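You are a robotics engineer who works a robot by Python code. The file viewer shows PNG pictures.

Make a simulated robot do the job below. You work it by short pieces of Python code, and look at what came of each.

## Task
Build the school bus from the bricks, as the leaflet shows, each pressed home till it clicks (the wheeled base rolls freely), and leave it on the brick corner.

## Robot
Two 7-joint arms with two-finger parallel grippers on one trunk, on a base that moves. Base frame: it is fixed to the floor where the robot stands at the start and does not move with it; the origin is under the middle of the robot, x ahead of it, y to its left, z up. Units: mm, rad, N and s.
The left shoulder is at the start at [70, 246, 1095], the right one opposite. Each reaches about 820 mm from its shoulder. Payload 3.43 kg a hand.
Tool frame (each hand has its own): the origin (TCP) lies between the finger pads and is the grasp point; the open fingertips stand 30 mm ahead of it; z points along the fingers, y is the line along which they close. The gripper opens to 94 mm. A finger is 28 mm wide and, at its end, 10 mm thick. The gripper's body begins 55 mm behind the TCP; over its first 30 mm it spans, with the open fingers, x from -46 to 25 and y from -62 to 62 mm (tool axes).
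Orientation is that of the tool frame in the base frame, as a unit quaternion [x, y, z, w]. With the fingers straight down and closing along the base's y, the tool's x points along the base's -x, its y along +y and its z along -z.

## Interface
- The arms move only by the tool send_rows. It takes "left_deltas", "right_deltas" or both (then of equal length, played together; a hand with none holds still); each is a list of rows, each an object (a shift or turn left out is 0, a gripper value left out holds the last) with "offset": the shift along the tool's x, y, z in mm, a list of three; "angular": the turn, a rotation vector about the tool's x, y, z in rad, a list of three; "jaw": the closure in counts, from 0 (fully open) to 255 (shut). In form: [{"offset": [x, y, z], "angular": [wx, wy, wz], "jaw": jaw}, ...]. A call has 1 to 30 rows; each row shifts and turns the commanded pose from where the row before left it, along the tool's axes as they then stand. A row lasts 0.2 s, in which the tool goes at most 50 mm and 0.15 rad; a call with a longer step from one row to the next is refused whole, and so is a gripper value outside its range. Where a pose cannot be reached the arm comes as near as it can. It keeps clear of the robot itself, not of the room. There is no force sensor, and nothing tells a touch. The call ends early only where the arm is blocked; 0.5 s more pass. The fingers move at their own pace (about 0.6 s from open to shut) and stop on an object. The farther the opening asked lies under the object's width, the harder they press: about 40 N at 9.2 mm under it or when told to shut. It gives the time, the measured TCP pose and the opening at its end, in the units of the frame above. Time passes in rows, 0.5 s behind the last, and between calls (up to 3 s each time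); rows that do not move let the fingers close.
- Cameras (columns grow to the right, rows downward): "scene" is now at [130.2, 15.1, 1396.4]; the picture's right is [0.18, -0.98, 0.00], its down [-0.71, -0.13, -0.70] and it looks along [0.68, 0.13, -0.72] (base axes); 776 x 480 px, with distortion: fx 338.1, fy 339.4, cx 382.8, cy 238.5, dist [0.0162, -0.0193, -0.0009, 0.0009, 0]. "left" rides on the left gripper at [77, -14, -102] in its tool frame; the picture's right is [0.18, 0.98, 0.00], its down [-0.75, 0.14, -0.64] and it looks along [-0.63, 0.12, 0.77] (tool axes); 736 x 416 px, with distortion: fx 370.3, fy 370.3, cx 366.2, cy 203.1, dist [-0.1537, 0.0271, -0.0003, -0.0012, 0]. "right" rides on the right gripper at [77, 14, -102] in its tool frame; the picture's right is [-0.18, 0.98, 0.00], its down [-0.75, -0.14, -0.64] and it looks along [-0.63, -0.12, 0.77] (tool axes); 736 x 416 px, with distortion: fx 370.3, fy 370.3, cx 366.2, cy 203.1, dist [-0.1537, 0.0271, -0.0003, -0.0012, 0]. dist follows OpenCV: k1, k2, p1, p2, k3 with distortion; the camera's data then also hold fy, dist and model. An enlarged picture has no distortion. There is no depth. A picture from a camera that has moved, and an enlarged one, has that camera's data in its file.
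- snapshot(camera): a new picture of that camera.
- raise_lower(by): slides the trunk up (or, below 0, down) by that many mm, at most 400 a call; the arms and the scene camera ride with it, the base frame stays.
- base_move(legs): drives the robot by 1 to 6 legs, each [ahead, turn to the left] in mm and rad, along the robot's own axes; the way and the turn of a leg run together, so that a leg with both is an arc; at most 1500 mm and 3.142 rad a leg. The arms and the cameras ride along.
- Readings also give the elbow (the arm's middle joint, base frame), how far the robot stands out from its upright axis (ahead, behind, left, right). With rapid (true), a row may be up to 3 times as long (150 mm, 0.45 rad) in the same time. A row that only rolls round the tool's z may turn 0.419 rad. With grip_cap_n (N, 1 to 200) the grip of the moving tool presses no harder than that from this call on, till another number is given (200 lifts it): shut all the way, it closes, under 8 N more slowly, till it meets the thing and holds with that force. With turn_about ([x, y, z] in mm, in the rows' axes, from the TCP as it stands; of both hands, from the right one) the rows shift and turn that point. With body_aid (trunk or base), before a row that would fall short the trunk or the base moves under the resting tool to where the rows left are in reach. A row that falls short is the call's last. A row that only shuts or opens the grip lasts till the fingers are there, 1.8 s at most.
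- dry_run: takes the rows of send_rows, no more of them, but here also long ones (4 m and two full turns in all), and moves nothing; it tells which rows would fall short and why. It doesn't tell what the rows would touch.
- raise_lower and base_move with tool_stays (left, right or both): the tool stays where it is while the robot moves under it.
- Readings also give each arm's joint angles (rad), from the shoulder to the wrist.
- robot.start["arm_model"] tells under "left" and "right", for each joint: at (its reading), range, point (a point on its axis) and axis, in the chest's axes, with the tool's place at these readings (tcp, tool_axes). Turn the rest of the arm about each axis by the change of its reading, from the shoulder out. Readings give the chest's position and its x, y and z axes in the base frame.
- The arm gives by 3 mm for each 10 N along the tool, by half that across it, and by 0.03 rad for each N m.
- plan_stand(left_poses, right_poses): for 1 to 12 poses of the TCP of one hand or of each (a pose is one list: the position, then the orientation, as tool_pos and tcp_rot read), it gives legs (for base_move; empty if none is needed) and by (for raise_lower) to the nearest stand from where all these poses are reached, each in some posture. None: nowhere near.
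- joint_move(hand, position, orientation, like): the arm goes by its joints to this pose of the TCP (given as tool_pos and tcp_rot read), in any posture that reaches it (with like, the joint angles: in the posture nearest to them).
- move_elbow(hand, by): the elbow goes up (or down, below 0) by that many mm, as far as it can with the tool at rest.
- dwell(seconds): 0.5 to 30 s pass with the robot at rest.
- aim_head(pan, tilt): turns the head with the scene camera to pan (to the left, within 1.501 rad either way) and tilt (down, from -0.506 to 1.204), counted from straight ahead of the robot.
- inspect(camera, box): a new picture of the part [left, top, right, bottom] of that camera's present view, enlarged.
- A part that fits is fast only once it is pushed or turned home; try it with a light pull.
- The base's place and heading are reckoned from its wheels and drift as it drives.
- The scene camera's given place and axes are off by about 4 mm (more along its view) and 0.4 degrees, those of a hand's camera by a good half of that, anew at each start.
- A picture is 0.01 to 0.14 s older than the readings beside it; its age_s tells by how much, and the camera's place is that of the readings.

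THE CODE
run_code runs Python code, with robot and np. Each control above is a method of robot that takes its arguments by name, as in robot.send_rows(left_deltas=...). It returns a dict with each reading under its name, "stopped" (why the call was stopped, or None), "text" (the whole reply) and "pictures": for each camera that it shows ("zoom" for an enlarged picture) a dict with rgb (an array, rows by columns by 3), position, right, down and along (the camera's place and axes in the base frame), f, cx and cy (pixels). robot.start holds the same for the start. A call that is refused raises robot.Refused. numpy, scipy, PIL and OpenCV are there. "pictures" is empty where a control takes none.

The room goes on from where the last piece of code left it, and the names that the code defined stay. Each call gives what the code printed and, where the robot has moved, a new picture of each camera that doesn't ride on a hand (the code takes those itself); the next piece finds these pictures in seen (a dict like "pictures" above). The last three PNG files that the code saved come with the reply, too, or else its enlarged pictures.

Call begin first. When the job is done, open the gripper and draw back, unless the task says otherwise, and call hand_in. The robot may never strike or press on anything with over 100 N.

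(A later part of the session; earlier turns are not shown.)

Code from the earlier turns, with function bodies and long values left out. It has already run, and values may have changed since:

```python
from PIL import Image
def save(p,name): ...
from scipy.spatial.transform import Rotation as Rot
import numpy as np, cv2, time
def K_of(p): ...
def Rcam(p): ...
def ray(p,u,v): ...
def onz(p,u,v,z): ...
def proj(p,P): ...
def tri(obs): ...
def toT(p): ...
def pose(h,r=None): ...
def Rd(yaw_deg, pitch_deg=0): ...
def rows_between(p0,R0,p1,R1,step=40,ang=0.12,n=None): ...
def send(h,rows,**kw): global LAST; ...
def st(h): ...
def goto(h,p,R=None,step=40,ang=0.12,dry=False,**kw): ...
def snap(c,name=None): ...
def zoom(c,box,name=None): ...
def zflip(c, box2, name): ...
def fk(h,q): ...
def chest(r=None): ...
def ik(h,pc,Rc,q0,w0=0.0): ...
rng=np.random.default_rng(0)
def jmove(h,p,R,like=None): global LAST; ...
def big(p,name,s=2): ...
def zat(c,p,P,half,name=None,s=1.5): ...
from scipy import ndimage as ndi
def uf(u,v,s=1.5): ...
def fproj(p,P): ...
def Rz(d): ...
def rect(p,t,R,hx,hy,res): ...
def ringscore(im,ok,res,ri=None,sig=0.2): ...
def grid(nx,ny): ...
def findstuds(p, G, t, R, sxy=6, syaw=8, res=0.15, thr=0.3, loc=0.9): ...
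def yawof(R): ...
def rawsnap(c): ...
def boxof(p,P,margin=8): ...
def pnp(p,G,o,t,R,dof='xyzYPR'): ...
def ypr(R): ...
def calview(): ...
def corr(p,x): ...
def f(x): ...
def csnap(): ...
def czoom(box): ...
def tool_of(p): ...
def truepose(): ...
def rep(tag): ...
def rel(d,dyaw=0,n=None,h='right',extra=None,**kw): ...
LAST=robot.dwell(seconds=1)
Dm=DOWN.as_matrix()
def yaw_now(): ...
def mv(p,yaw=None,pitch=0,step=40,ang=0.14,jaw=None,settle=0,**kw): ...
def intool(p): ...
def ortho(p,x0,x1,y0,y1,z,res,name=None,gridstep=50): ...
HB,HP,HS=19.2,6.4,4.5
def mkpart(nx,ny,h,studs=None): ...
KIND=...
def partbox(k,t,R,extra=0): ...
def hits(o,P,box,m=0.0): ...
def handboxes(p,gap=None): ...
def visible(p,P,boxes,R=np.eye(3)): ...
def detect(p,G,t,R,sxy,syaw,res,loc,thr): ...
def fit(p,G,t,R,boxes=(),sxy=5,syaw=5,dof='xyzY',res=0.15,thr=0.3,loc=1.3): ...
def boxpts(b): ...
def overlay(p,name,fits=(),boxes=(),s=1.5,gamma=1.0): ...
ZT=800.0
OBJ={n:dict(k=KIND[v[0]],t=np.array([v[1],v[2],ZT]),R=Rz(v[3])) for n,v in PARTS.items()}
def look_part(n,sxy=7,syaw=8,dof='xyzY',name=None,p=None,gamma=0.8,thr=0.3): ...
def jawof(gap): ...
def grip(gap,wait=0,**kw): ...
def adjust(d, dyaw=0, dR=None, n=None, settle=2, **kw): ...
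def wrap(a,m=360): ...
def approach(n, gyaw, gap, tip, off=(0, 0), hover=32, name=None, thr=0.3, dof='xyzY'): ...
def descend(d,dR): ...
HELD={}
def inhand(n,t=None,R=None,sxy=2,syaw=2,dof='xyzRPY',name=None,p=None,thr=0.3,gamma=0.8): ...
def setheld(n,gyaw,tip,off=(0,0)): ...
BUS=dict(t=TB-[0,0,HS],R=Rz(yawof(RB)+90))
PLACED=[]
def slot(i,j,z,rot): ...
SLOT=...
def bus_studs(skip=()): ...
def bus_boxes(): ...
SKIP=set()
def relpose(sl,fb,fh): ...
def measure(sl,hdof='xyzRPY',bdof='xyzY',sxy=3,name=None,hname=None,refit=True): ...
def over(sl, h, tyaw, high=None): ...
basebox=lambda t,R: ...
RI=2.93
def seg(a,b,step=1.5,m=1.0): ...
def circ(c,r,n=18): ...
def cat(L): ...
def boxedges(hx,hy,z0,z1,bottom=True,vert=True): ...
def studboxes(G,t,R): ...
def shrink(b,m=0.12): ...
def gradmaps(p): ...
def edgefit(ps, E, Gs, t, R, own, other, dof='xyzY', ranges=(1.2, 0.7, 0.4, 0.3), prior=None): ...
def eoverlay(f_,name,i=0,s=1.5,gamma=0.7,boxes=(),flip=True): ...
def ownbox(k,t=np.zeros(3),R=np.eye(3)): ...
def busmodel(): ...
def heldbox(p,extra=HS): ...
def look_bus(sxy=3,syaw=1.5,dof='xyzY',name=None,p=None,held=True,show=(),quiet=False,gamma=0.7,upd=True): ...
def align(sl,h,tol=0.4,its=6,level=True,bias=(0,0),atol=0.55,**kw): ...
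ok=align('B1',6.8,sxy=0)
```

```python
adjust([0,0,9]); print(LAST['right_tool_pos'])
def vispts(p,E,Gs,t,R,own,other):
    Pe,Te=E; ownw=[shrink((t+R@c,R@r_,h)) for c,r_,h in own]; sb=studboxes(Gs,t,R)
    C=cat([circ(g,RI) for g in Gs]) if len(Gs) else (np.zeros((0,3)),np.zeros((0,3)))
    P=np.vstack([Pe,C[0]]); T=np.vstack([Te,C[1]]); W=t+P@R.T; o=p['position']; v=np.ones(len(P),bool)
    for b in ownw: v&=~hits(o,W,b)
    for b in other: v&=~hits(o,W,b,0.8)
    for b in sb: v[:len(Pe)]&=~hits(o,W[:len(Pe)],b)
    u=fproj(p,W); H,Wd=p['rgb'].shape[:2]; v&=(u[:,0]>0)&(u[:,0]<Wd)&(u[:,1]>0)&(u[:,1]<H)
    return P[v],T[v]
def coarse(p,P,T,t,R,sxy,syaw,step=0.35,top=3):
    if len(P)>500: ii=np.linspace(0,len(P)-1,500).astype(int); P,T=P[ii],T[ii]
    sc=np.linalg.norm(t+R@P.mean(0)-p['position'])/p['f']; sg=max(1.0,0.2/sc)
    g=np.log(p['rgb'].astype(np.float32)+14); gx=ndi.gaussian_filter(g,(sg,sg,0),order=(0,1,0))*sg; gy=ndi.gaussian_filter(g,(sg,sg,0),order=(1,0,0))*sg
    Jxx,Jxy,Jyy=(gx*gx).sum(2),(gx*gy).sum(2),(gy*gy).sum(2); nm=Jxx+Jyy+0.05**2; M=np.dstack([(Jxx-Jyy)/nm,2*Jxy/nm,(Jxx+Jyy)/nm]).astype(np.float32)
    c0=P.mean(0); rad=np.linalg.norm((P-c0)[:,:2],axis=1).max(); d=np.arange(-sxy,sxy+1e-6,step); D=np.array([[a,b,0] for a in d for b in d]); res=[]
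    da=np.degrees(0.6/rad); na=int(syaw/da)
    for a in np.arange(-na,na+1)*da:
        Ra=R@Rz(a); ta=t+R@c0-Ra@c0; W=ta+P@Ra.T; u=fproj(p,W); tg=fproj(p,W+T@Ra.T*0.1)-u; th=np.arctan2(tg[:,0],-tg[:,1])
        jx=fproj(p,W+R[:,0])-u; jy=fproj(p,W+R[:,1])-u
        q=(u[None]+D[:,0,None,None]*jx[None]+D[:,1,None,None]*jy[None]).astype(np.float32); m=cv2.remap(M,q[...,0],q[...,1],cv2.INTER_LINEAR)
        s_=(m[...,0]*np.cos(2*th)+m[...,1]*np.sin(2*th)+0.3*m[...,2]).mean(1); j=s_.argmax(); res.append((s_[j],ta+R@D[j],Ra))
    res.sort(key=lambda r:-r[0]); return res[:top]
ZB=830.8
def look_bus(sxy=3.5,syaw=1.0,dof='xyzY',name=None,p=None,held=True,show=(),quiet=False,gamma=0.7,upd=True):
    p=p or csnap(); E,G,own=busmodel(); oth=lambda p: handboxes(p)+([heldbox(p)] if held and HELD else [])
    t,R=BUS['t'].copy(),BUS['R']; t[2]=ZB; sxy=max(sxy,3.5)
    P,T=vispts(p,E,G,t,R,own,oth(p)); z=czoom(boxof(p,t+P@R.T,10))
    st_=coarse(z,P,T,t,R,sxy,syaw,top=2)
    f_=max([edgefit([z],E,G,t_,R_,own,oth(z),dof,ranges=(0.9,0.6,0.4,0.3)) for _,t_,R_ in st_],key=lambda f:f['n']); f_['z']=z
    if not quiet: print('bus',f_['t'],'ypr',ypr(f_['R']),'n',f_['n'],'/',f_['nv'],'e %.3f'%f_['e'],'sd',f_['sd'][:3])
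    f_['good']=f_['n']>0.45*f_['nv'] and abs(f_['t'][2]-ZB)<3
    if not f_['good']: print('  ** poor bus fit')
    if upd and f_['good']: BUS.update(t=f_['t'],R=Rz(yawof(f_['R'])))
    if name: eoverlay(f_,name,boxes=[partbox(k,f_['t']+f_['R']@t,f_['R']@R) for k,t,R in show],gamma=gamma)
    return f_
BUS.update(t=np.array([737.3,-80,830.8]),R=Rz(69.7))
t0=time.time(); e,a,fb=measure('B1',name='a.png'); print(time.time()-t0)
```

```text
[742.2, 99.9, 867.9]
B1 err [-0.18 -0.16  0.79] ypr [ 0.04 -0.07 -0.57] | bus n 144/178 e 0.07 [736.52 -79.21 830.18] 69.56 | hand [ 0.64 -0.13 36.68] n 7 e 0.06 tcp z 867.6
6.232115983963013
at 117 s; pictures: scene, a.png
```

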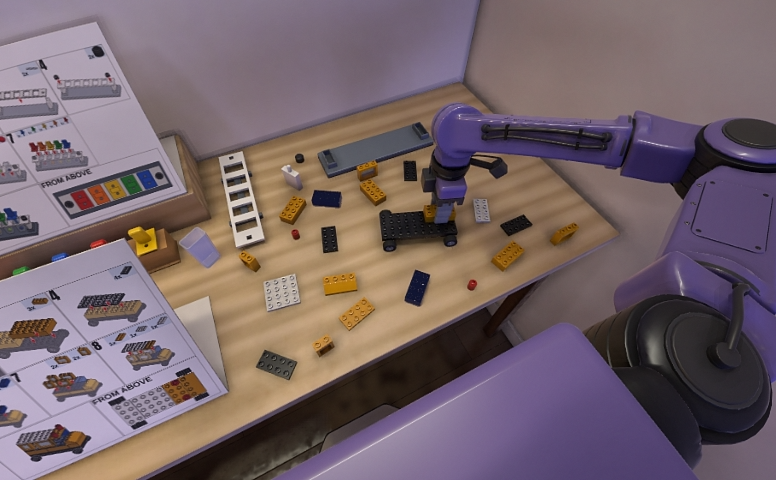

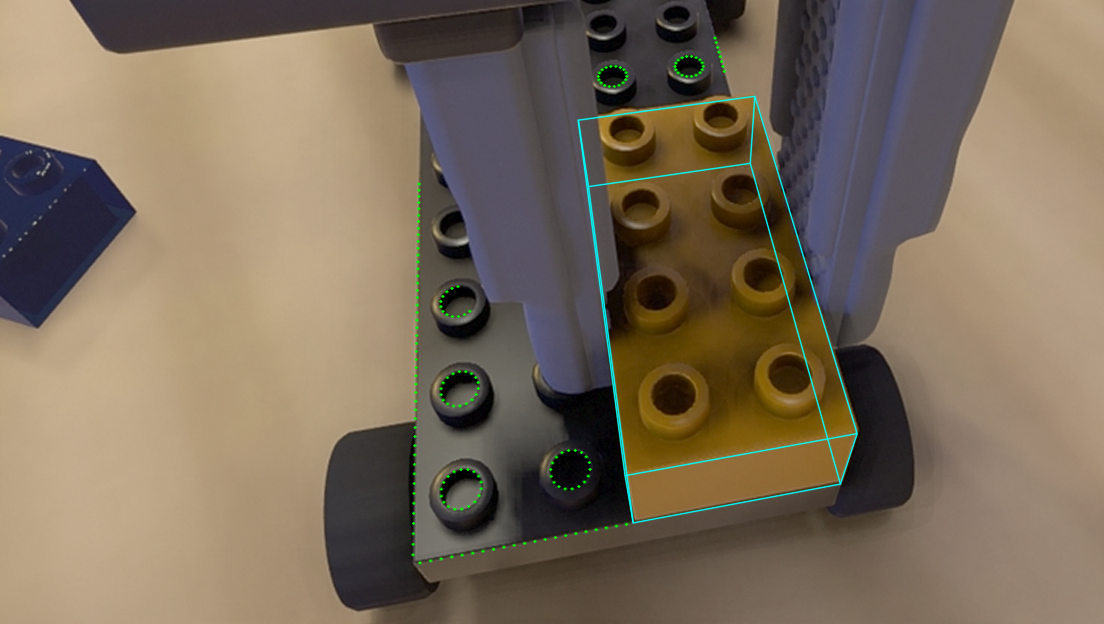

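```python
adjust([0,0,5]); ZB+=2.5; e,a,fb=measure('B1'); ZB-=2.5
adjust([0,0,-3.5]); e,a,fb=measure('B1')
def commit(sl):
    n=HELD['n']; PLACED.append((sl,OBJ[n]['k'])+SLOT[sl]); OBJ[n]['placed']=sl; HELD.clear()
def checkpart(sl,fb=None,name=None,dof='xyzRPY',gamma=0.7,res=0.15):
    # pose of one placed part against the rest, in one picture
    SKIP.add(sl); fb=look_bus(held=False); SKIP.discard(sl)
    _,k,t,R=[q for q in PLACED if q[0]==sl][0]; p=fb['z']; tw,Rw=fb['t']+fb['R']@t,fb['R']@R
    z=czoom(boxof(csnap(),boxpts(partbox(k,tw,Rw,HS)),10))
    oth=handboxes(z)+[b for b,q in zip(bus_boxes(),PLACED) if q[0]!=sl]
    f_=fit(z,k['G'],tw,Rw,oth,3.5,3,dof); e,a=relpose(sl,fb,f_)
    print(sl,'seat err',e,'ypr',a,'n',f_['n'],'e %.2f'%f_['e'])
    if name: overlay(z,name,[f_],[partbox(k,tw,Rw)],gamma=gamma)
    return e,a
grip(46); commit('B1'); adjust([0,0,40]); grip(94)
P=BUS['t']+Rz(-20)@[5,-20,0]; mv([P[0],P[1],915],-20,settle=1)
checkpart('B1',name='a.png')
```

```text
B1 err [-0.1  -0.31  0.75] ypr [ 0.13  0.02 -0.26] | bus n 143/178 e 0.07 [736.3  -81.55 832.01] 69.59 | hand [ 0.41 -0.19 36.96] n 8 e 0.08 tcp z 869.7
B1 err [-0.09 -0.12  0.68] ypr [ 0.02 -0.19 -0.6 ] | bus n 147/179 e 0.08 [736.93 -79.77 831.63] 69.68 | hand [ 0.63 -0.13 36.69] n 7 e 0.06 tcp z 869.0
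bus [736.39 -80.17 831.51] ypr [69.76  0.    0.  ] n 534 / 732 e 0.069 sd [0.03 0.02 0.06]
B1 seat err [ 0.05 -0.02  0.24] ypr [ 0.08 -0.12 -0.22] n 8 e 0.01
at 124 s; pictures: scene, a.png
```

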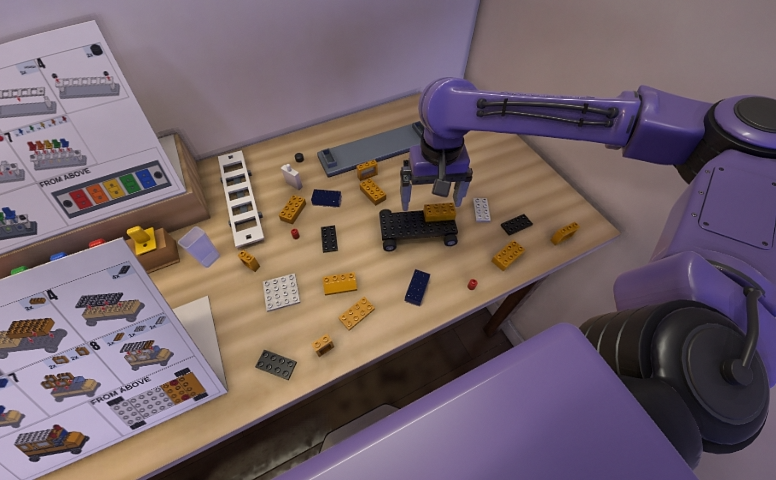

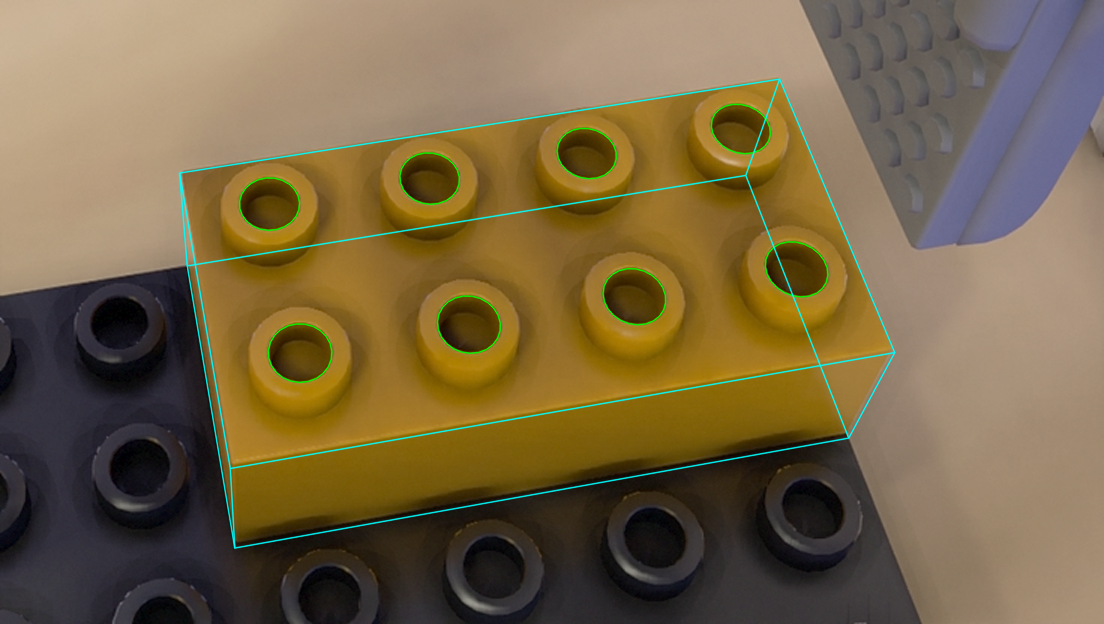

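```python
ZSAFE=960
def up(z=None):
    p,R=pose('right'); z=z or ZSAFE
    if p[2]<z-3: adjust([0,0,z-p[2]],settle=0)
def survey(n,gyaw,name=None,thr=0.3,z=900,sxy=7,syaw=8,gap=94):
    ob=OBJ[n]; up(); yaw=yawof(ob['R'])+gyaw
    mv([ob['t'][0],ob['t'][1],ZSAFE],yaw,jaw=jawof(gap)); mv([ob['t'][0],ob['t'][1],z],yaw,settle=1)
    f_=look_part(n,sxy=sxy,syaw=syaw,name=name,thr=thr); print('   q',np.array(LAST['right_joint angles']),'out',LAST['stands out'])
    assert f_['e']<0.15 and abs(f_['t'][2]-ZT)<3.5
    ob.update(t=np.r_[f_['t'][:2],ZT],R=f_['R'])
def pick(n,gyaw,gap,tip,off=(0,0),name='a.png',lift=70,thr=0.3,tol=0.9,dof='xyzY',hdof='xyzRPY'):
    f_,d,dR=approach(n,gyaw,gap,tip,off,thr=thr,dof=dof); assert f_['e']<0.15 and np.abs(d[:2]).max()<6
    OBJ[n].update(t=np.r_[f_['t'][:2],ZT],R=f_['R'])
    descend(d+[0,0,2.0*(tip<4)],dR)
    for it in range(4):
        f_=look_part(n,sxy=3,syaw=2,thr=thr,dof=dof); tp,Rp=tool_of(f_['z']); d=f_['t']+f_['R']@[off[0],off[1],tip+30]-tp; print('  rest',d)
        assert f_['e']<0.15
        if abs(d[2])<(0.6 if tip<4 or tip>15 else 1.5) and np.abs(d[:2]).max()<tol*1.5: break
        adjust(d)
    grip(0,wait=1); HELD.update(n=n,t=Rp.T@(f_['t']-tp)*[1,0,1]+[0,1,0]*(-(Rp.T@f_['R'])@[off[0],off[1],0]),R=Dm.T@Rz(-gyaw))
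    adjust([0,0,15],settle=0); adjust([0,0,lift-15],settle=1); return inhand(n,name=name,thr=thr,dof=hdof)
survey('Y3',-90)
f_=pick('Y3',-90,80,7.5)
```

```text
Y3 t [ 894.48 -260.    799.07] ypr [83.54  0.    0.  ] n 8 / 8 e 0.011
   q [ 1.58  0.84  1.33  0.88 -0.91 -1.67  0.61] out [673.0, 272.0, 564.0, 526.0]
Y3 t [ 895.07 -261.62  800.59] ypr [83.61  0.    0.  ] n 8 / 8 e 0.017
 to go [ -1.09  -1.87 -27.17] turn [ 0.24  0.07 -0.15]
Y3 t [ 895.29 -261.35  799.72] ypr [83.66  0.    0.  ] n 8 / 8 e 0.013
  rest [0.41 0.28 0.16]
Y3 in hand [-0.56 -0.06 37.28] ypr [90.35 -0.   -0.55] n 8 / 8 e 0.013 gap 62.3
at 133 s; pictures: scene, a.png
```

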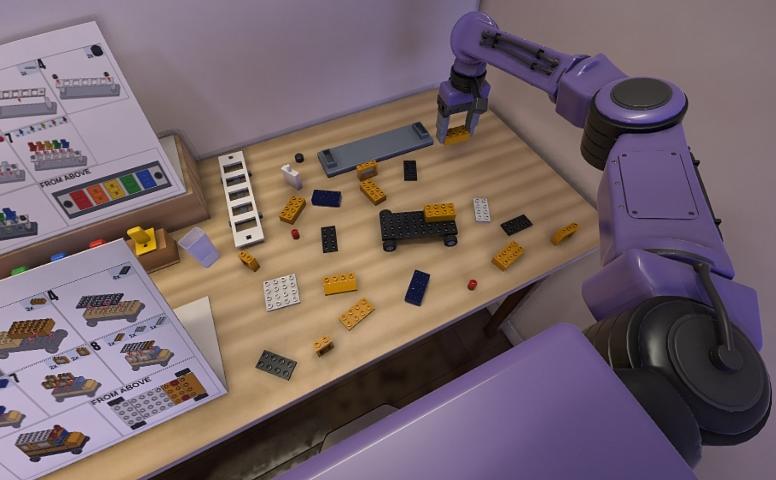

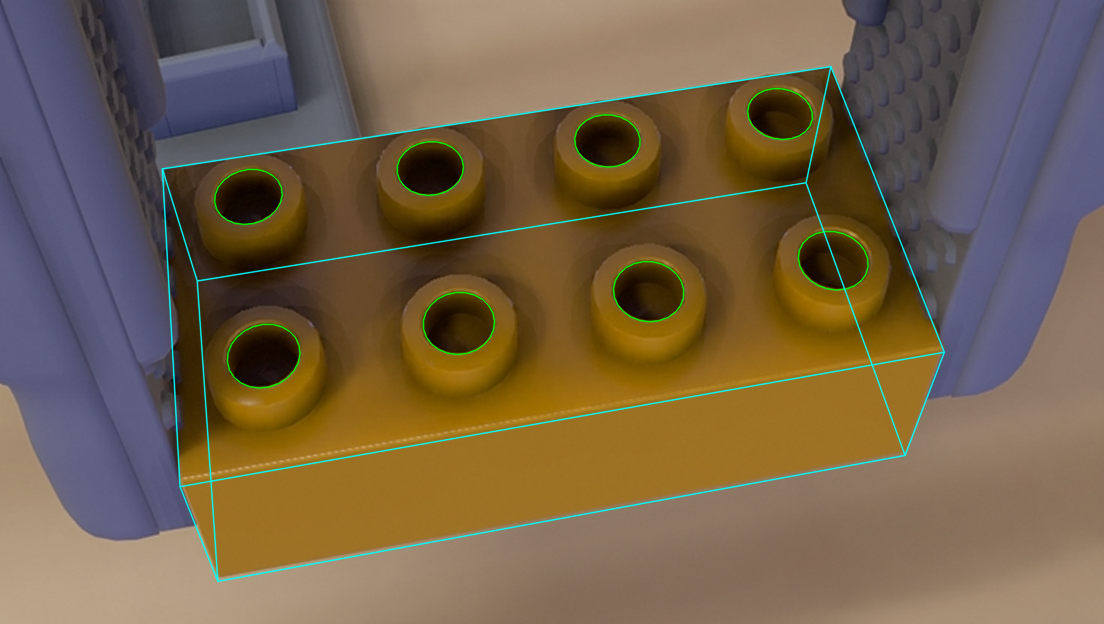

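```python
def bring(sl,tyaw,hclear,bias=(0,0),h=6.8,name='a.png',fbias=(0,0),**kw):
    up(); over(sl,hclear,tyaw,high=max(ZSAFE,ZB+SLOT[sl][0][2]+hclear+60)); print('   q',np.array(LAST['right_joint angles']))
    ok=align(sl,hclear,tol=0.8,its=4,bias=bias,sxy=5,**kw); assert ok
    adjust([0,0,h-hclear],n=3)
    kw['refit']=False
    ok=align(sl,h,its=8,bias=fbias,name=name,**kw); print('aligned',ok); return ok
def press(sl,h=6.8,maxover=14,seat=1.0,name='a.png',first=6.0,stepz=3.0,**kw):
    cmd=h-first; adjust([0,0,-first],n=2); e,a,fb=measure(sl,name=name,**kw)
    if fb['good'] and (np.abs(e[:2]).max()>0.9 or e[2]>4.6):
        print('not centred on the studs'); adjust([0,0,first]); return False
    while not (fb['good'] and e[2]<seat) and cmd-stepz>=-maxover-1e-6:
        adjust([0,0,-stepz]); cmd-=stepz; print('  cmd %.1f'%cmd,end=' '); e,a,fb=measure(sl,name=name,**kw)
        if LAST['stopped']: cmd=e[2]; break
    adjust([0,0,min(e[2],4)-cmd-1.0],n=2); return fb['good'] and e[2]<seat
ok=bring('B2',-20,28,bias=(0,1.6),fbias=(0,0.1))
if ok: print(press('B2'))
```

```text
q [ 1.79  1.33  1.15  2.1  -1.14 -1.63  1.61]
B2 err [ 0.78  2.69 29.97] ypr [ 0.23 -0.09 -0.67] | bus n 407/565 e 0.07 [735.36 -79.69 831.38] 69.74 | hand [-0.55 -0.07 37.31] n 8 e 0.02 tcp z 898.7
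B2 err [-0.38  1.77 27.56] ypr [ 0.23 -0.11 -0.69] | bus n 417/583 e 0.07 [736.57 -80.1  831.1 ] 69.71 | hand [-0.55 -0.07 37.31]  tcp z 896.0
B2 err [-1.16  0.42  4.88] ypr [ 0.27 -0.14 -0.62] | bus n 413/601 e 0.07 [736.69 -79.8  830.68] 69.75 | hand [-0.55 -0.07 37.31]  tcp z 872.9
B2 err [0.09 0.16 7.79] ypr [ 0.26 -0.13 -0.62] | bus n 395/580 e 0.07 [736.32 -79.43 831.17] 69.64 | hand [-0.55 -0.07 37.31]  tcp z 876.3
aligned True
B2 err [0.06 0.43 3.69] ypr [ 0.31 -0.24 -0.74] | bus n 430/563 e 0.07 [736.38 -79.51 830.81] 69.63 | hand [-0.55 -0.07 37.31] n 8 e 0.02 tcp z 871.8
  cmd -2.2 B2 err [0.04 0.44 3.75] ypr [ 0.33 -0.28 -0.88] | bus n 418/563 e 0.07 [737.81 -79.3  830.82] 69.71 | hand [-0.55 -0.07 37.31] n 8 e 0.02 tcp z 871.9
  cmd -5.2 B2 err [-0.01  0.38  3.68] ypr [ 0.22 -0.17 -1.28] | bus n 452/603 e 0.07 [737.28 -79.55 831.15] 69.68 | hand [-0.56 -0.07 37.31] n 8 e 0.02 tcp z 872.1
  cmd -8.2 B2 err [-0.01 -0.49  1.25] ypr [ 0.13 -0.14 -1.2 ] | bus n 450/559 e 0.07 [736.84 -77.86 831.39] 69.88 | hand [-0.59 -0.07 37.3 ] n 8 e 0.02 tcp z 869.9
  cmd -11.2 B2 err [-0.05 -0.6  -0.26] ypr [ 0.19 -0.25 -1.18] | bus n 393/587 e 0.07 [736.85 -78.89 830.35] 69.79 | hand [-0.59 -0.07 37.3 ] n 8 e 0.02 tcp z 867.4
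True
at 145 s; pictures: scene, a.png
```

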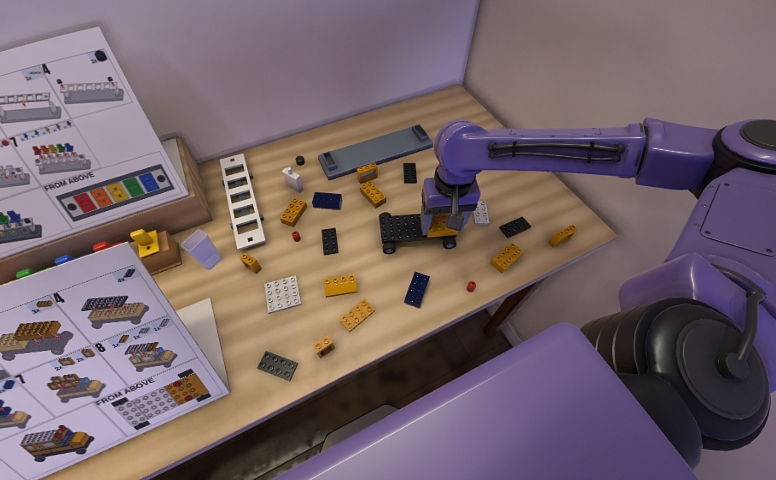

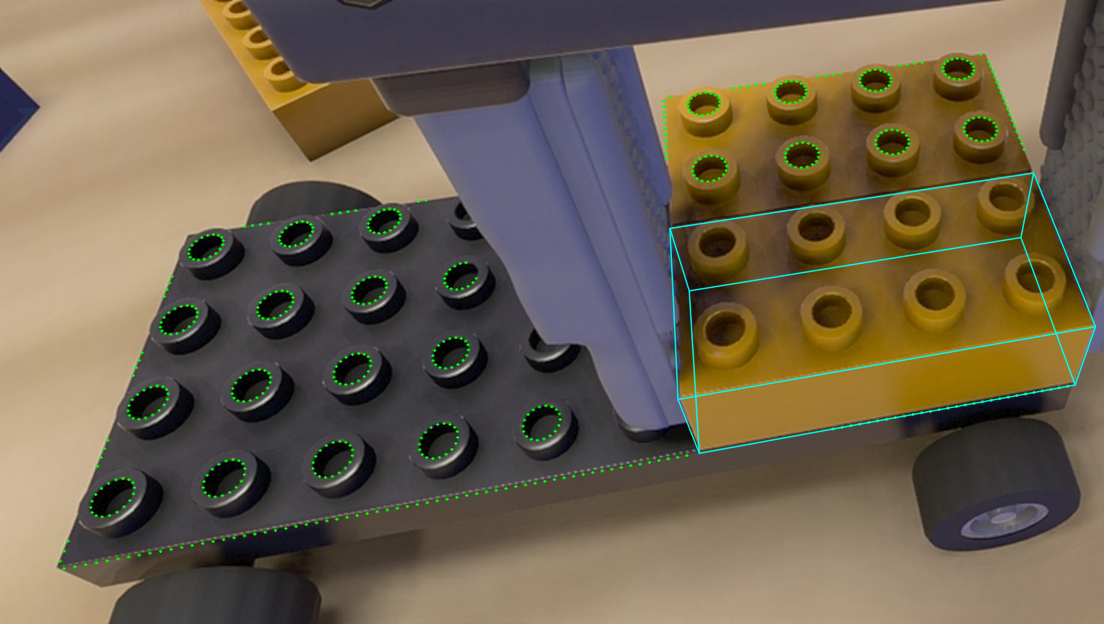

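```python
def release(sl,gap,lift=40):
    grip(gap); commit(sl); adjust([0,0,lift],settle=0); 
def viewbus(yaw=-20,du=0,z=None,dv=0):
    top=max([t[2]+k['h'] for n,k,t,R in PLACED]+[0])
    P=BUS['t']+BUS['R']@[du,dv,0]+Rz(yaw)@[12,0,0]; mv([P[0],P[1],z or ZB+top+70],yaw,jaw=0,settle=2)
release('B2',76); viewbus(-20,-40)
checkpart('B2',name='a.png')
fb=look_bus(held=False); z=fb['z']
E,G,own=busmodel()
for hs in (3.6,3.8,4.0,4.2,4.4,4.6):
    G2=G.copy(); G2[:,2]+=hs-HS
    f_=edgefit([z],E,G2,fb['t'],fb['R'],own,handboxes(z),'xyzRPY',ranges=(0.6,0.4,0.3,0.3)); print(hs,f_['n'],f_['nv'],round(f_['e'],3),f_['t'],ypr(f_['R']))
```

```text
bus [735.85 -78.86 831.13] ypr [69.75  0.    0.  ] n 544 / 804 e 0.064 sd [0.04 0.02 0.07]
B2 seat err [-0.06 -0.3  -0.08] ypr [ 0.09  0.03 -0.65] n 8 e 0.01
bus [735.8  -78.88 831.19] ypr [69.77  0.    0.  ] n 747 / 1140 e 0.060 sd [0.03 0.02 0.06]
3.6 643 1139 0.073 [735.86 -79.01 831.55] [69.95  0.09 -0.2 ]
3.8 582 1140 0.077 [735.96 -78.99 831.22] [69.97 -0.09 -0.23]
4.0 639 1140 0.083 [736.08 -78.94 830.81] [69.99 -0.31 -0.28]
4.2 692 1140 0.077 [736.1  -78.93 830.75] [69.98 -0.33 -0.35]
4.4 749 1139 0.074 [736.1  -78.93 830.7 ] [69.98 -0.32 -0.39]
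4.6 761 1139 0.072 [736.1  -78.94 830.61] [69.98 -0.29 -0.47]
at 147 s; pictures: scene, a.png
```

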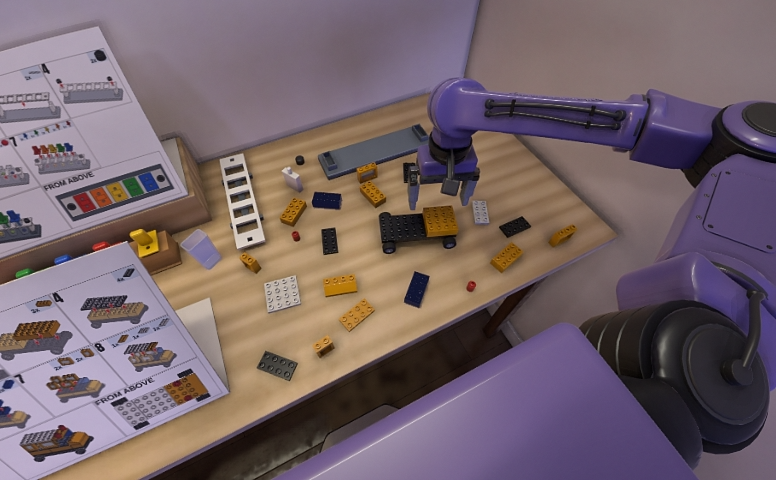

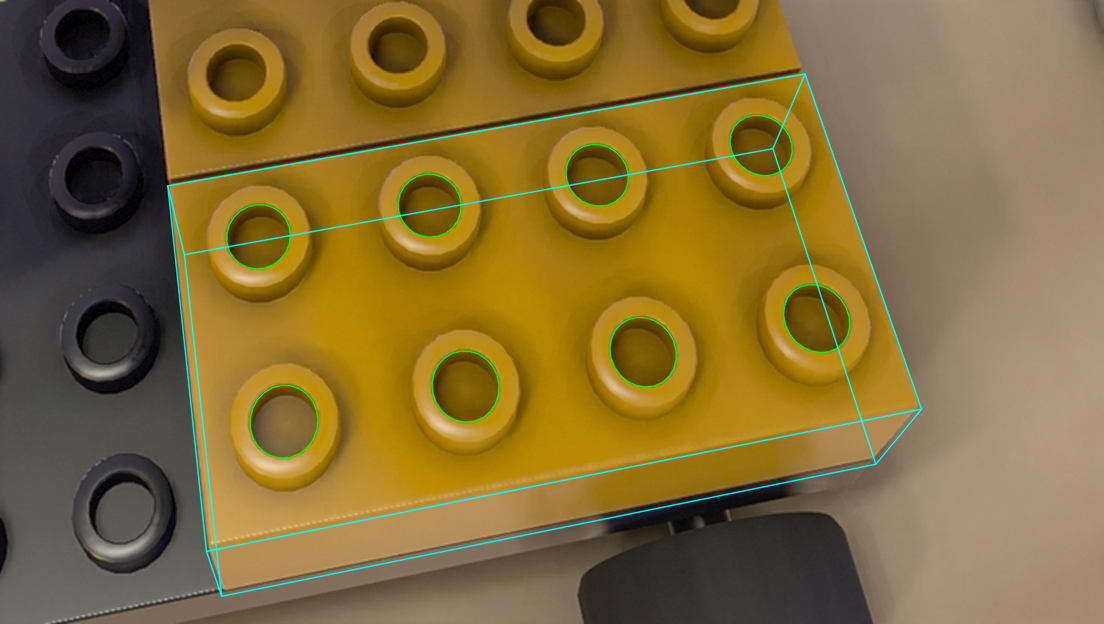

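```python
survey('Y2',0)
f_=pick('Y2',0,50,7.5,name='b.png')
ok=bring('B3',70,28,bias=(1.6,0),fbias=(0.1,0))
if ok: print(press('B3'))
```

```text
Y2 t [873.33 -37.35 798.74] ypr [11.45  0.    0.  ] n 8 / 8 e 0.017
   q [ 1.64  0.67  1.31  1.31 -0.98 -1.64  0.91] out [656.0, 272.0, 563.0, 478.0]
Y2 t [875.36 -38.19 799.94] ypr [11.41  0.    0.  ] n 8 / 8 e 0.016
 to go [  1.93  -0.06 -27.96] turn [0.2  0.17 0.26]
Y2 t [874.05 -36.75 798.94] ypr [11.4  0.   0. ] n 8 / 8 e 0.019
  rest [-0.81 -1.44 -0.66]
Y2 t [874.15 -38.01 799.47] ypr [11.37  0.    0.  ] n 8 / 8 e 0.024
  rest [1.29 0.68 0.09]
Y2 in hand [-1.79  0.   37.25] ypr [ 0.41 -0.31  0.19] n 8 / 8 e 0.044 gap 30.4
   q [ 1.65  1.09  1.31  1.91 -1.1  -1.65  0.1 ]
B3 err [-1.38  0.96 28.04] ypr [-0.26 -0.21 -0.59] | bus n 299/407 e 0.07 [737.48 -80.71 832.47] 69.82 | hand [-1.61 -0.18 37.03] n 7 e 0.05 tcp z 897.5
B3 err [ 2.29  0.23 27.39] ypr [-0.25 -0.27 -0.32] | bus n 307/385 e 0.07 [736.47 -78.14 831.53] 69.80 | hand [-1.61 -0.18 37.03]  tcp z 895.9
B3 err [2.39 1.87 5.45] ypr [-0.21 -0.2  -0.54] | bus n 322/379 e 0.07 [735.6  -79.39 832.83] 69.77 | hand [-1.61 -0.18 37.03]  tcp z 875.3
B3 err [0.35 0.09 7.02] ypr [-0.19 -0.32 -0.42] | bus n 273/341 e 0.06 [736.39 -79.63 830.89] 69.75 | hand [-1.61 -0.18 37.03]  tcp z 874.9
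aligned True
B3 err [ 0.02 -0.09  3.5 ] ypr [-0.01 -0.21 -0.46] | bus n 272/377 e 0.08 [736.72 -79.49 831.62] 69.63 | hand [-1.61 -0.12 37.03] n 7 e 0.05 tcp z 872.1
  cmd -2.2 B3 err [ 0.03 -0.09  3.06] ypr [-0.03 -0.26 -0.51] | bus n 271/377 e 0.07 [736.34 -77.56 831.27] 69.71 | hand [-1.59 -0.14 37.  ] n 7 e 0.05 tcp z 871.3
  cmd -5.2 B3 err [ 0.05 -0.06  2.93] ypr [ 0.   -0.31 -0.6 ] | bus n 277/395 e 0.07 [736.45 -77.5  831.31] 69.69 | hand [-1.59 -0.12 37.  ] n 7 e 0.05 tcp z 871.2
  cmd -8.2 B3 err [ 0.02 -0.1   2.76] ypr [ 0.03 -0.43 -0.8 ] | bus n 280/378 e 0.08 [737.09 -77.51 831.39] 69.61 | hand [-1.59 -0.12 37.  ] n 7 e 0.05 tcp z 871.1
  cmd -11.2 B3 err [ 0.05 -0.1   0.23] ypr [-0.03 -0.33 -0.67] | bus n 283/414 e 0.07 [737.03 -77.45 831.29] 69.71 | hand [-1.6  -0.12 37.01] n 7 e 0.05 tcp z 868.5
True
at 168 s; pictures: scene, b.png, a.png
```

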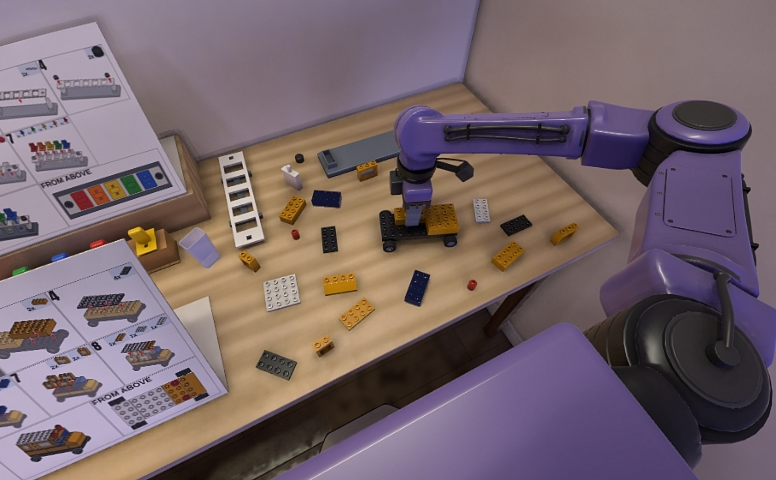

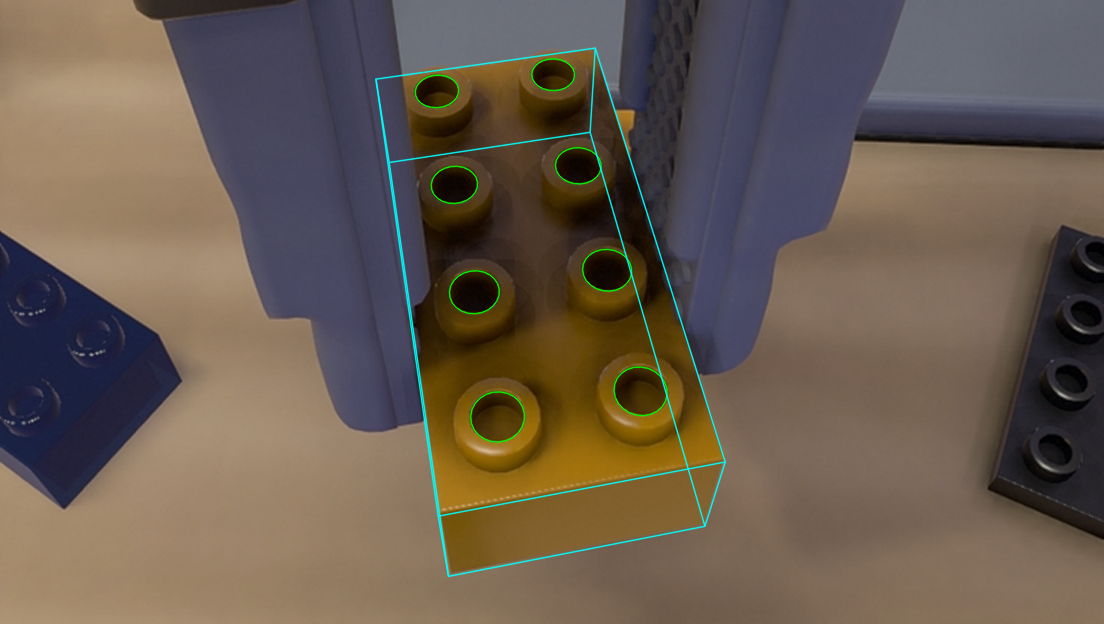

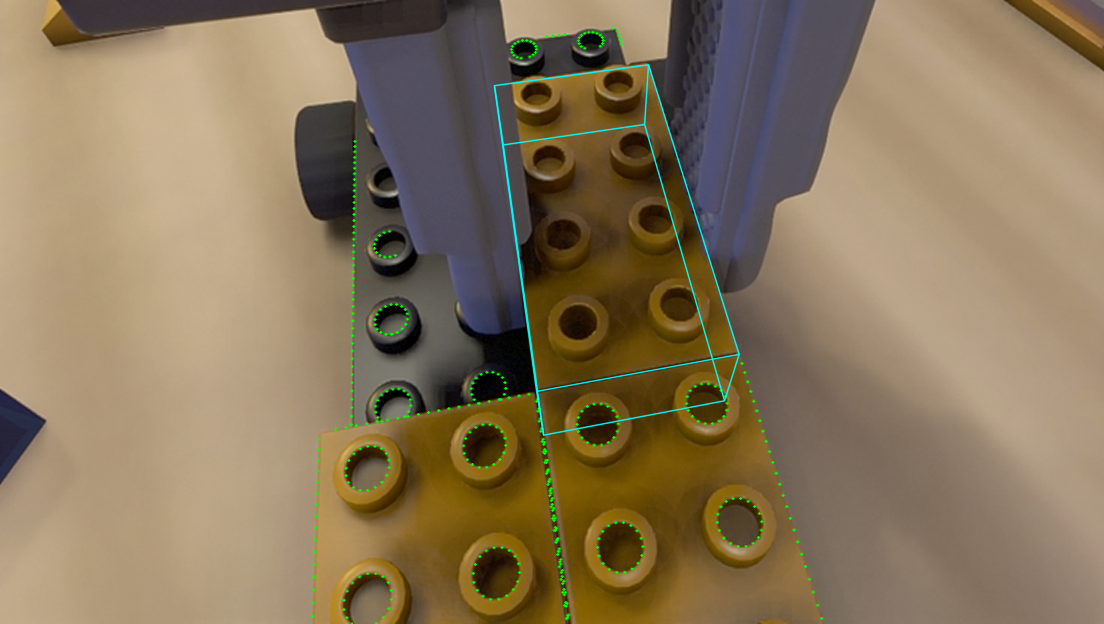

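```python
release('B3',46)
survey('Y1',0,name='b.png')
f_=pick('Y1',0,42,20.4,name='a.png')
```

```text
Y1 t [906.15 147.88 798.24] ypr [-47.39   0.     0.  ] n 8 / 8 e 0.018
   q [ 1.71  0.06  1.05  0.83 -0.66 -1.55  1.98] out [688.0, 272.0, 561.0, 317.0]
Y1 t [905.59 147.04 799.48] ypr [-47.42   0.     0.  ] n 8 / 8 e 0.023
 to go [  1.81  -1.61 -12.4 ] turn [ 0.2  -0.04 -0.1 ]
Y1 t [904.78 146.36 799.03] ypr [-47.44   0.     0.  ] n 8 / 8 e 0.030
  rest [-0.46 -0.95  0.7 ]
Y1 t [905.81 145.91 798.58] ypr [-47.41   0.     0.  ] n 8 / 8 e 0.041
  rest [-1.13  0.63 -0.29]
Y1 in hand [ 0.73  0.19 51.39] ypr [-0.03 -0.55  0.65] n 6 / 6 e 0.090 gap 24.3
at 183 s; pictures: scene, b.png, a.png
```

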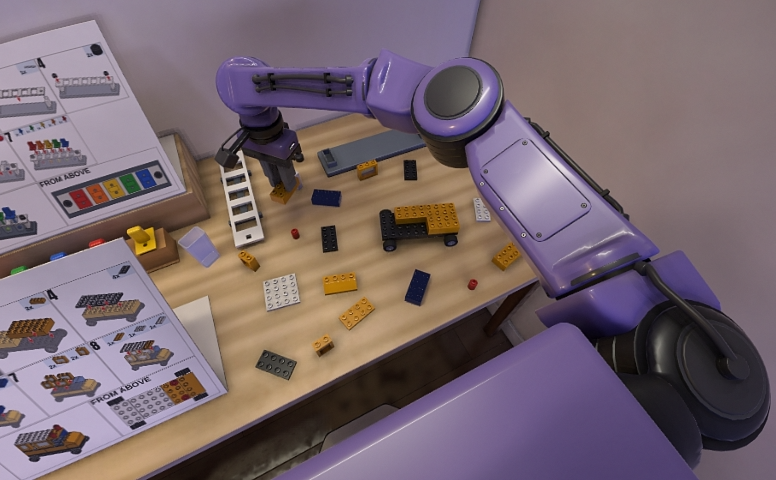

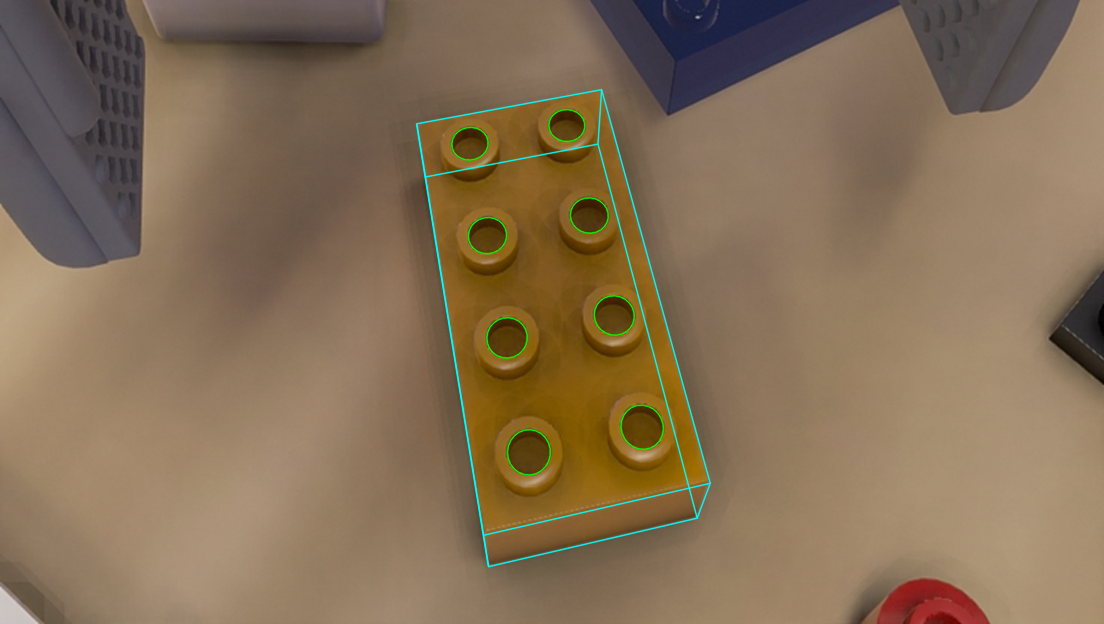

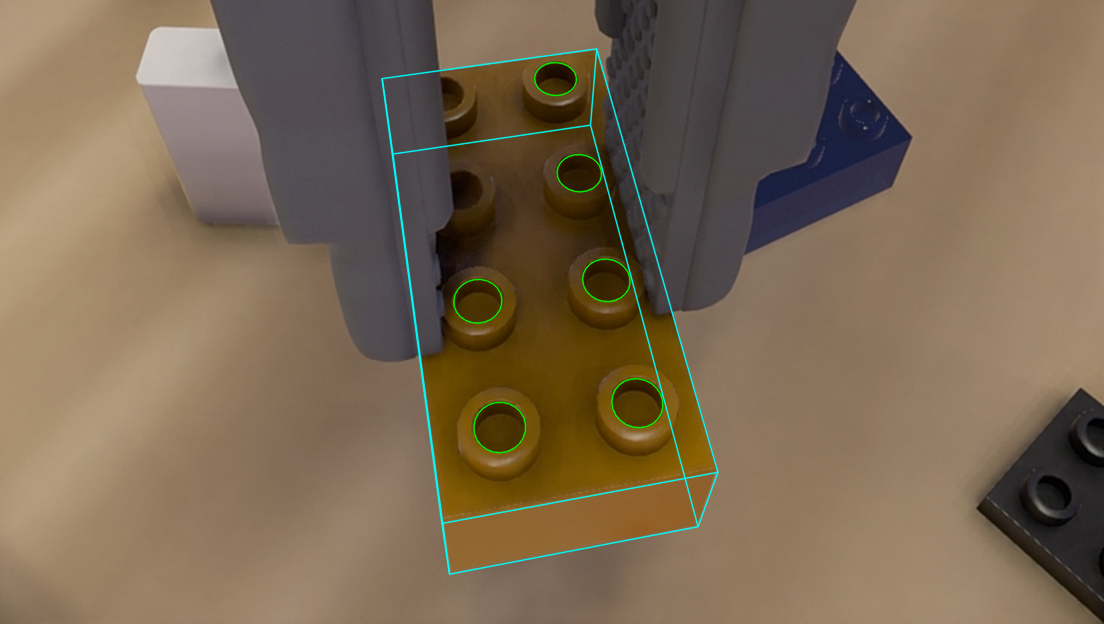

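```python
ok=bring('B4',70,28,bias=(2.3,2.3),fbias=(0.15,0.15),h=7.0)
if ok:
    adjust([0,0,-4.0],n=2); e,a,fb=measure('B4',name='a.png')
```

```text
q [ 1.7   1.12  1.28  2.02 -1.09 -1.66  0.17]
B4 err [ 2.26 -0.63 28.46] ypr [ 0.21 -0.31  0.71] | bus n 303/373 e 0.07 [736.26 -79.93 831.7 ] 69.57 | hand [ 1.38  0.37 50.49] n 5 e 0.06 tcp z 910.7
B4 err [ 2.45  2.57 28.16] ypr [ 0.18 -0.3   0.74] | bus n 348/421 e 0.07 [735.61 -80.65 832.06] 69.60 | hand [ 1.38  0.37 50.49]  tcp z 910.7
B4 err [0.6  2.47 7.27] ypr [ 0.18 -0.34  0.72] | bus n 352/421 e 0.06 [735.27 -78.5  831.82] 69.73 | hand [ 1.38  0.37 50.49]  tcp z 889.6
B4 err [0.46 0.05 6.99] ypr [ 0.19 -0.32  0.9 ] | bus n 312/375 e 0.07 [734.88 -79.41 830.93] 69.72 | hand [ 1.38  0.37 50.49]  tcp z 888.4
aligned True
B4 err [0.56 0.09 4.79] ypr [ 0.2  -0.18  0.76] | bus n 323/394 e 0.06 [735.4  -78.94 831.1 ] 69.75 | hand [ 1.44  0.44 50.46] n 5 e 0.07 tcp z 886.4
at 192 s; pictures: scene, a.png
```

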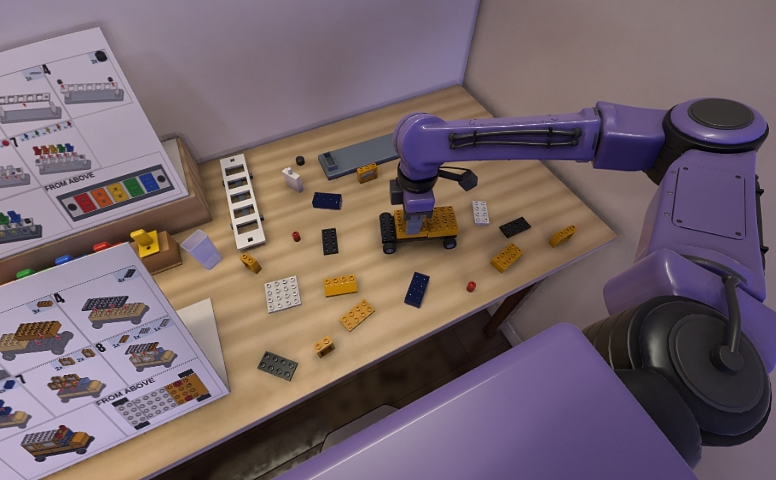

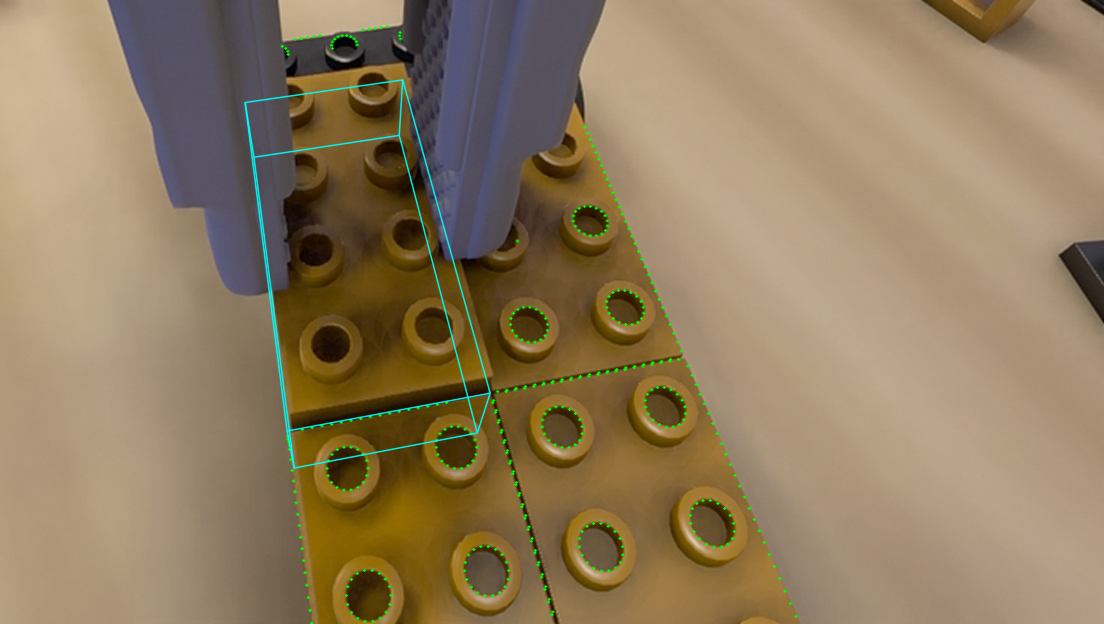

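```python
grip(32); commit('B4'); adjust([0,0,10]); 
e,a=checkpart('B4',dof='xyzY',name='b.png')
def toppress(sl,tyaw,gap=6,at=(0,0),over_=(0,-5,-9,-12,-14),name='a.png',rest=3.2,done=0.9):
    _,k,ts,Rs=[q for q in PLACED if q[0]==sl][0]; top=ts+[at[0],at[1],k['h']+HS]
    SKIP.add(sl)
    P=BUS['t']+BUS['R']@(top+[0,0,30+rest+5]); y=tyaw+wrap(yawof(BUS['R'])-tyaw,90)
    mv(P,y,jaw=jawof(gap),settle=3)
    def tiperr():
        fb=look_bus(held=False,quiet=True,name=name); tp,Rp=tool_of(fb['z']); e=fb['R'].T@(tp+Rp@[-0.5,0,30]-fb['t'])-top
        print('  tip err',e,'n',fb['n'],fb['nv'],'tcp z %.1f'%tp[2],'gap',LAST['right_finger_gap']); return e,fb
    for it in range(3):
        e,fb=tiperr()
        if np.abs(e[:2]).max()<1.0: break
        adjust(-fb['R']@(e-[0,0,rest+5]))
    cmd=e[2]
    for c in over_:
        adjust([0,0,c-cmd],n=2); cmd=c; print('cmd',c,end=' '); e,fb=tiperr()
        if LAST['stopped']: cmd=e[2]; break
        if c<-4 and fb['good'] and e[2]<done: break
    adjust([0,0,25-cmd],n=3); SKIP.discard(sl)
if np.abs(e[:2]).max()<0.9 and e[2]<4.6:
    toppress('B4',70); viewbus(-20,20); checkpart('B4',name='c.png'); checkpart('B3')
```

```text
bus [734.94 -80.07 831.43] ypr [69.62  0.    0.  ] n 371 / 490 e 0.075 sd [0.05 0.04 0.13]
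B4 seat err [0.2  0.35 3.66] ypr [0.14 0.   0.  ] n 8 e 0.07
  tip err [-1.16  1.01  7.91] n 383 456 tcp z 891.7 gap 7.1
  tip err [1.04 0.6  7.76] n 382 448 tcp z 892.9 gap 7.1
  tip err [-0.05 -0.5   8.67] n 378 444 tcp z 892.9 gap 7.1
cmd 0   tip err [-1.33 -0.79  3.45] n 388 447 tcp z 887.4 gap 7.2
cmd -5   tip err [-1.39 -0.64  3.15] n 385 452 tcp z 887.4 gap 7.2
cmd -9   tip err [-1.4  -0.71  0.31] n 374 451 tcp z 886.0 gap 7.2
bus [735.24 -78.76 831.55] ypr [69.64  0.    0.  ] n 733 / 1120 e 0.072 sd [0.02 0.03 0.06]
B4 seat err [ 0.03 -0.15  0.33] ypr [ 0.07 -0.34 -0.39] n 8 e 0.01
bus [735.26 -78.84 831.49] ypr [69.66  0.    0.  ] n 726 / 1187 e 0.071 sd [0.02 0.03 0.06]
B3 seat err [ 0.18 -0.03  0.34] ypr [-0.03 -0.28 -0.2 ] n 8 e 0.00
at 203 s; pictures: scene, b.png, a.png, c.png
```

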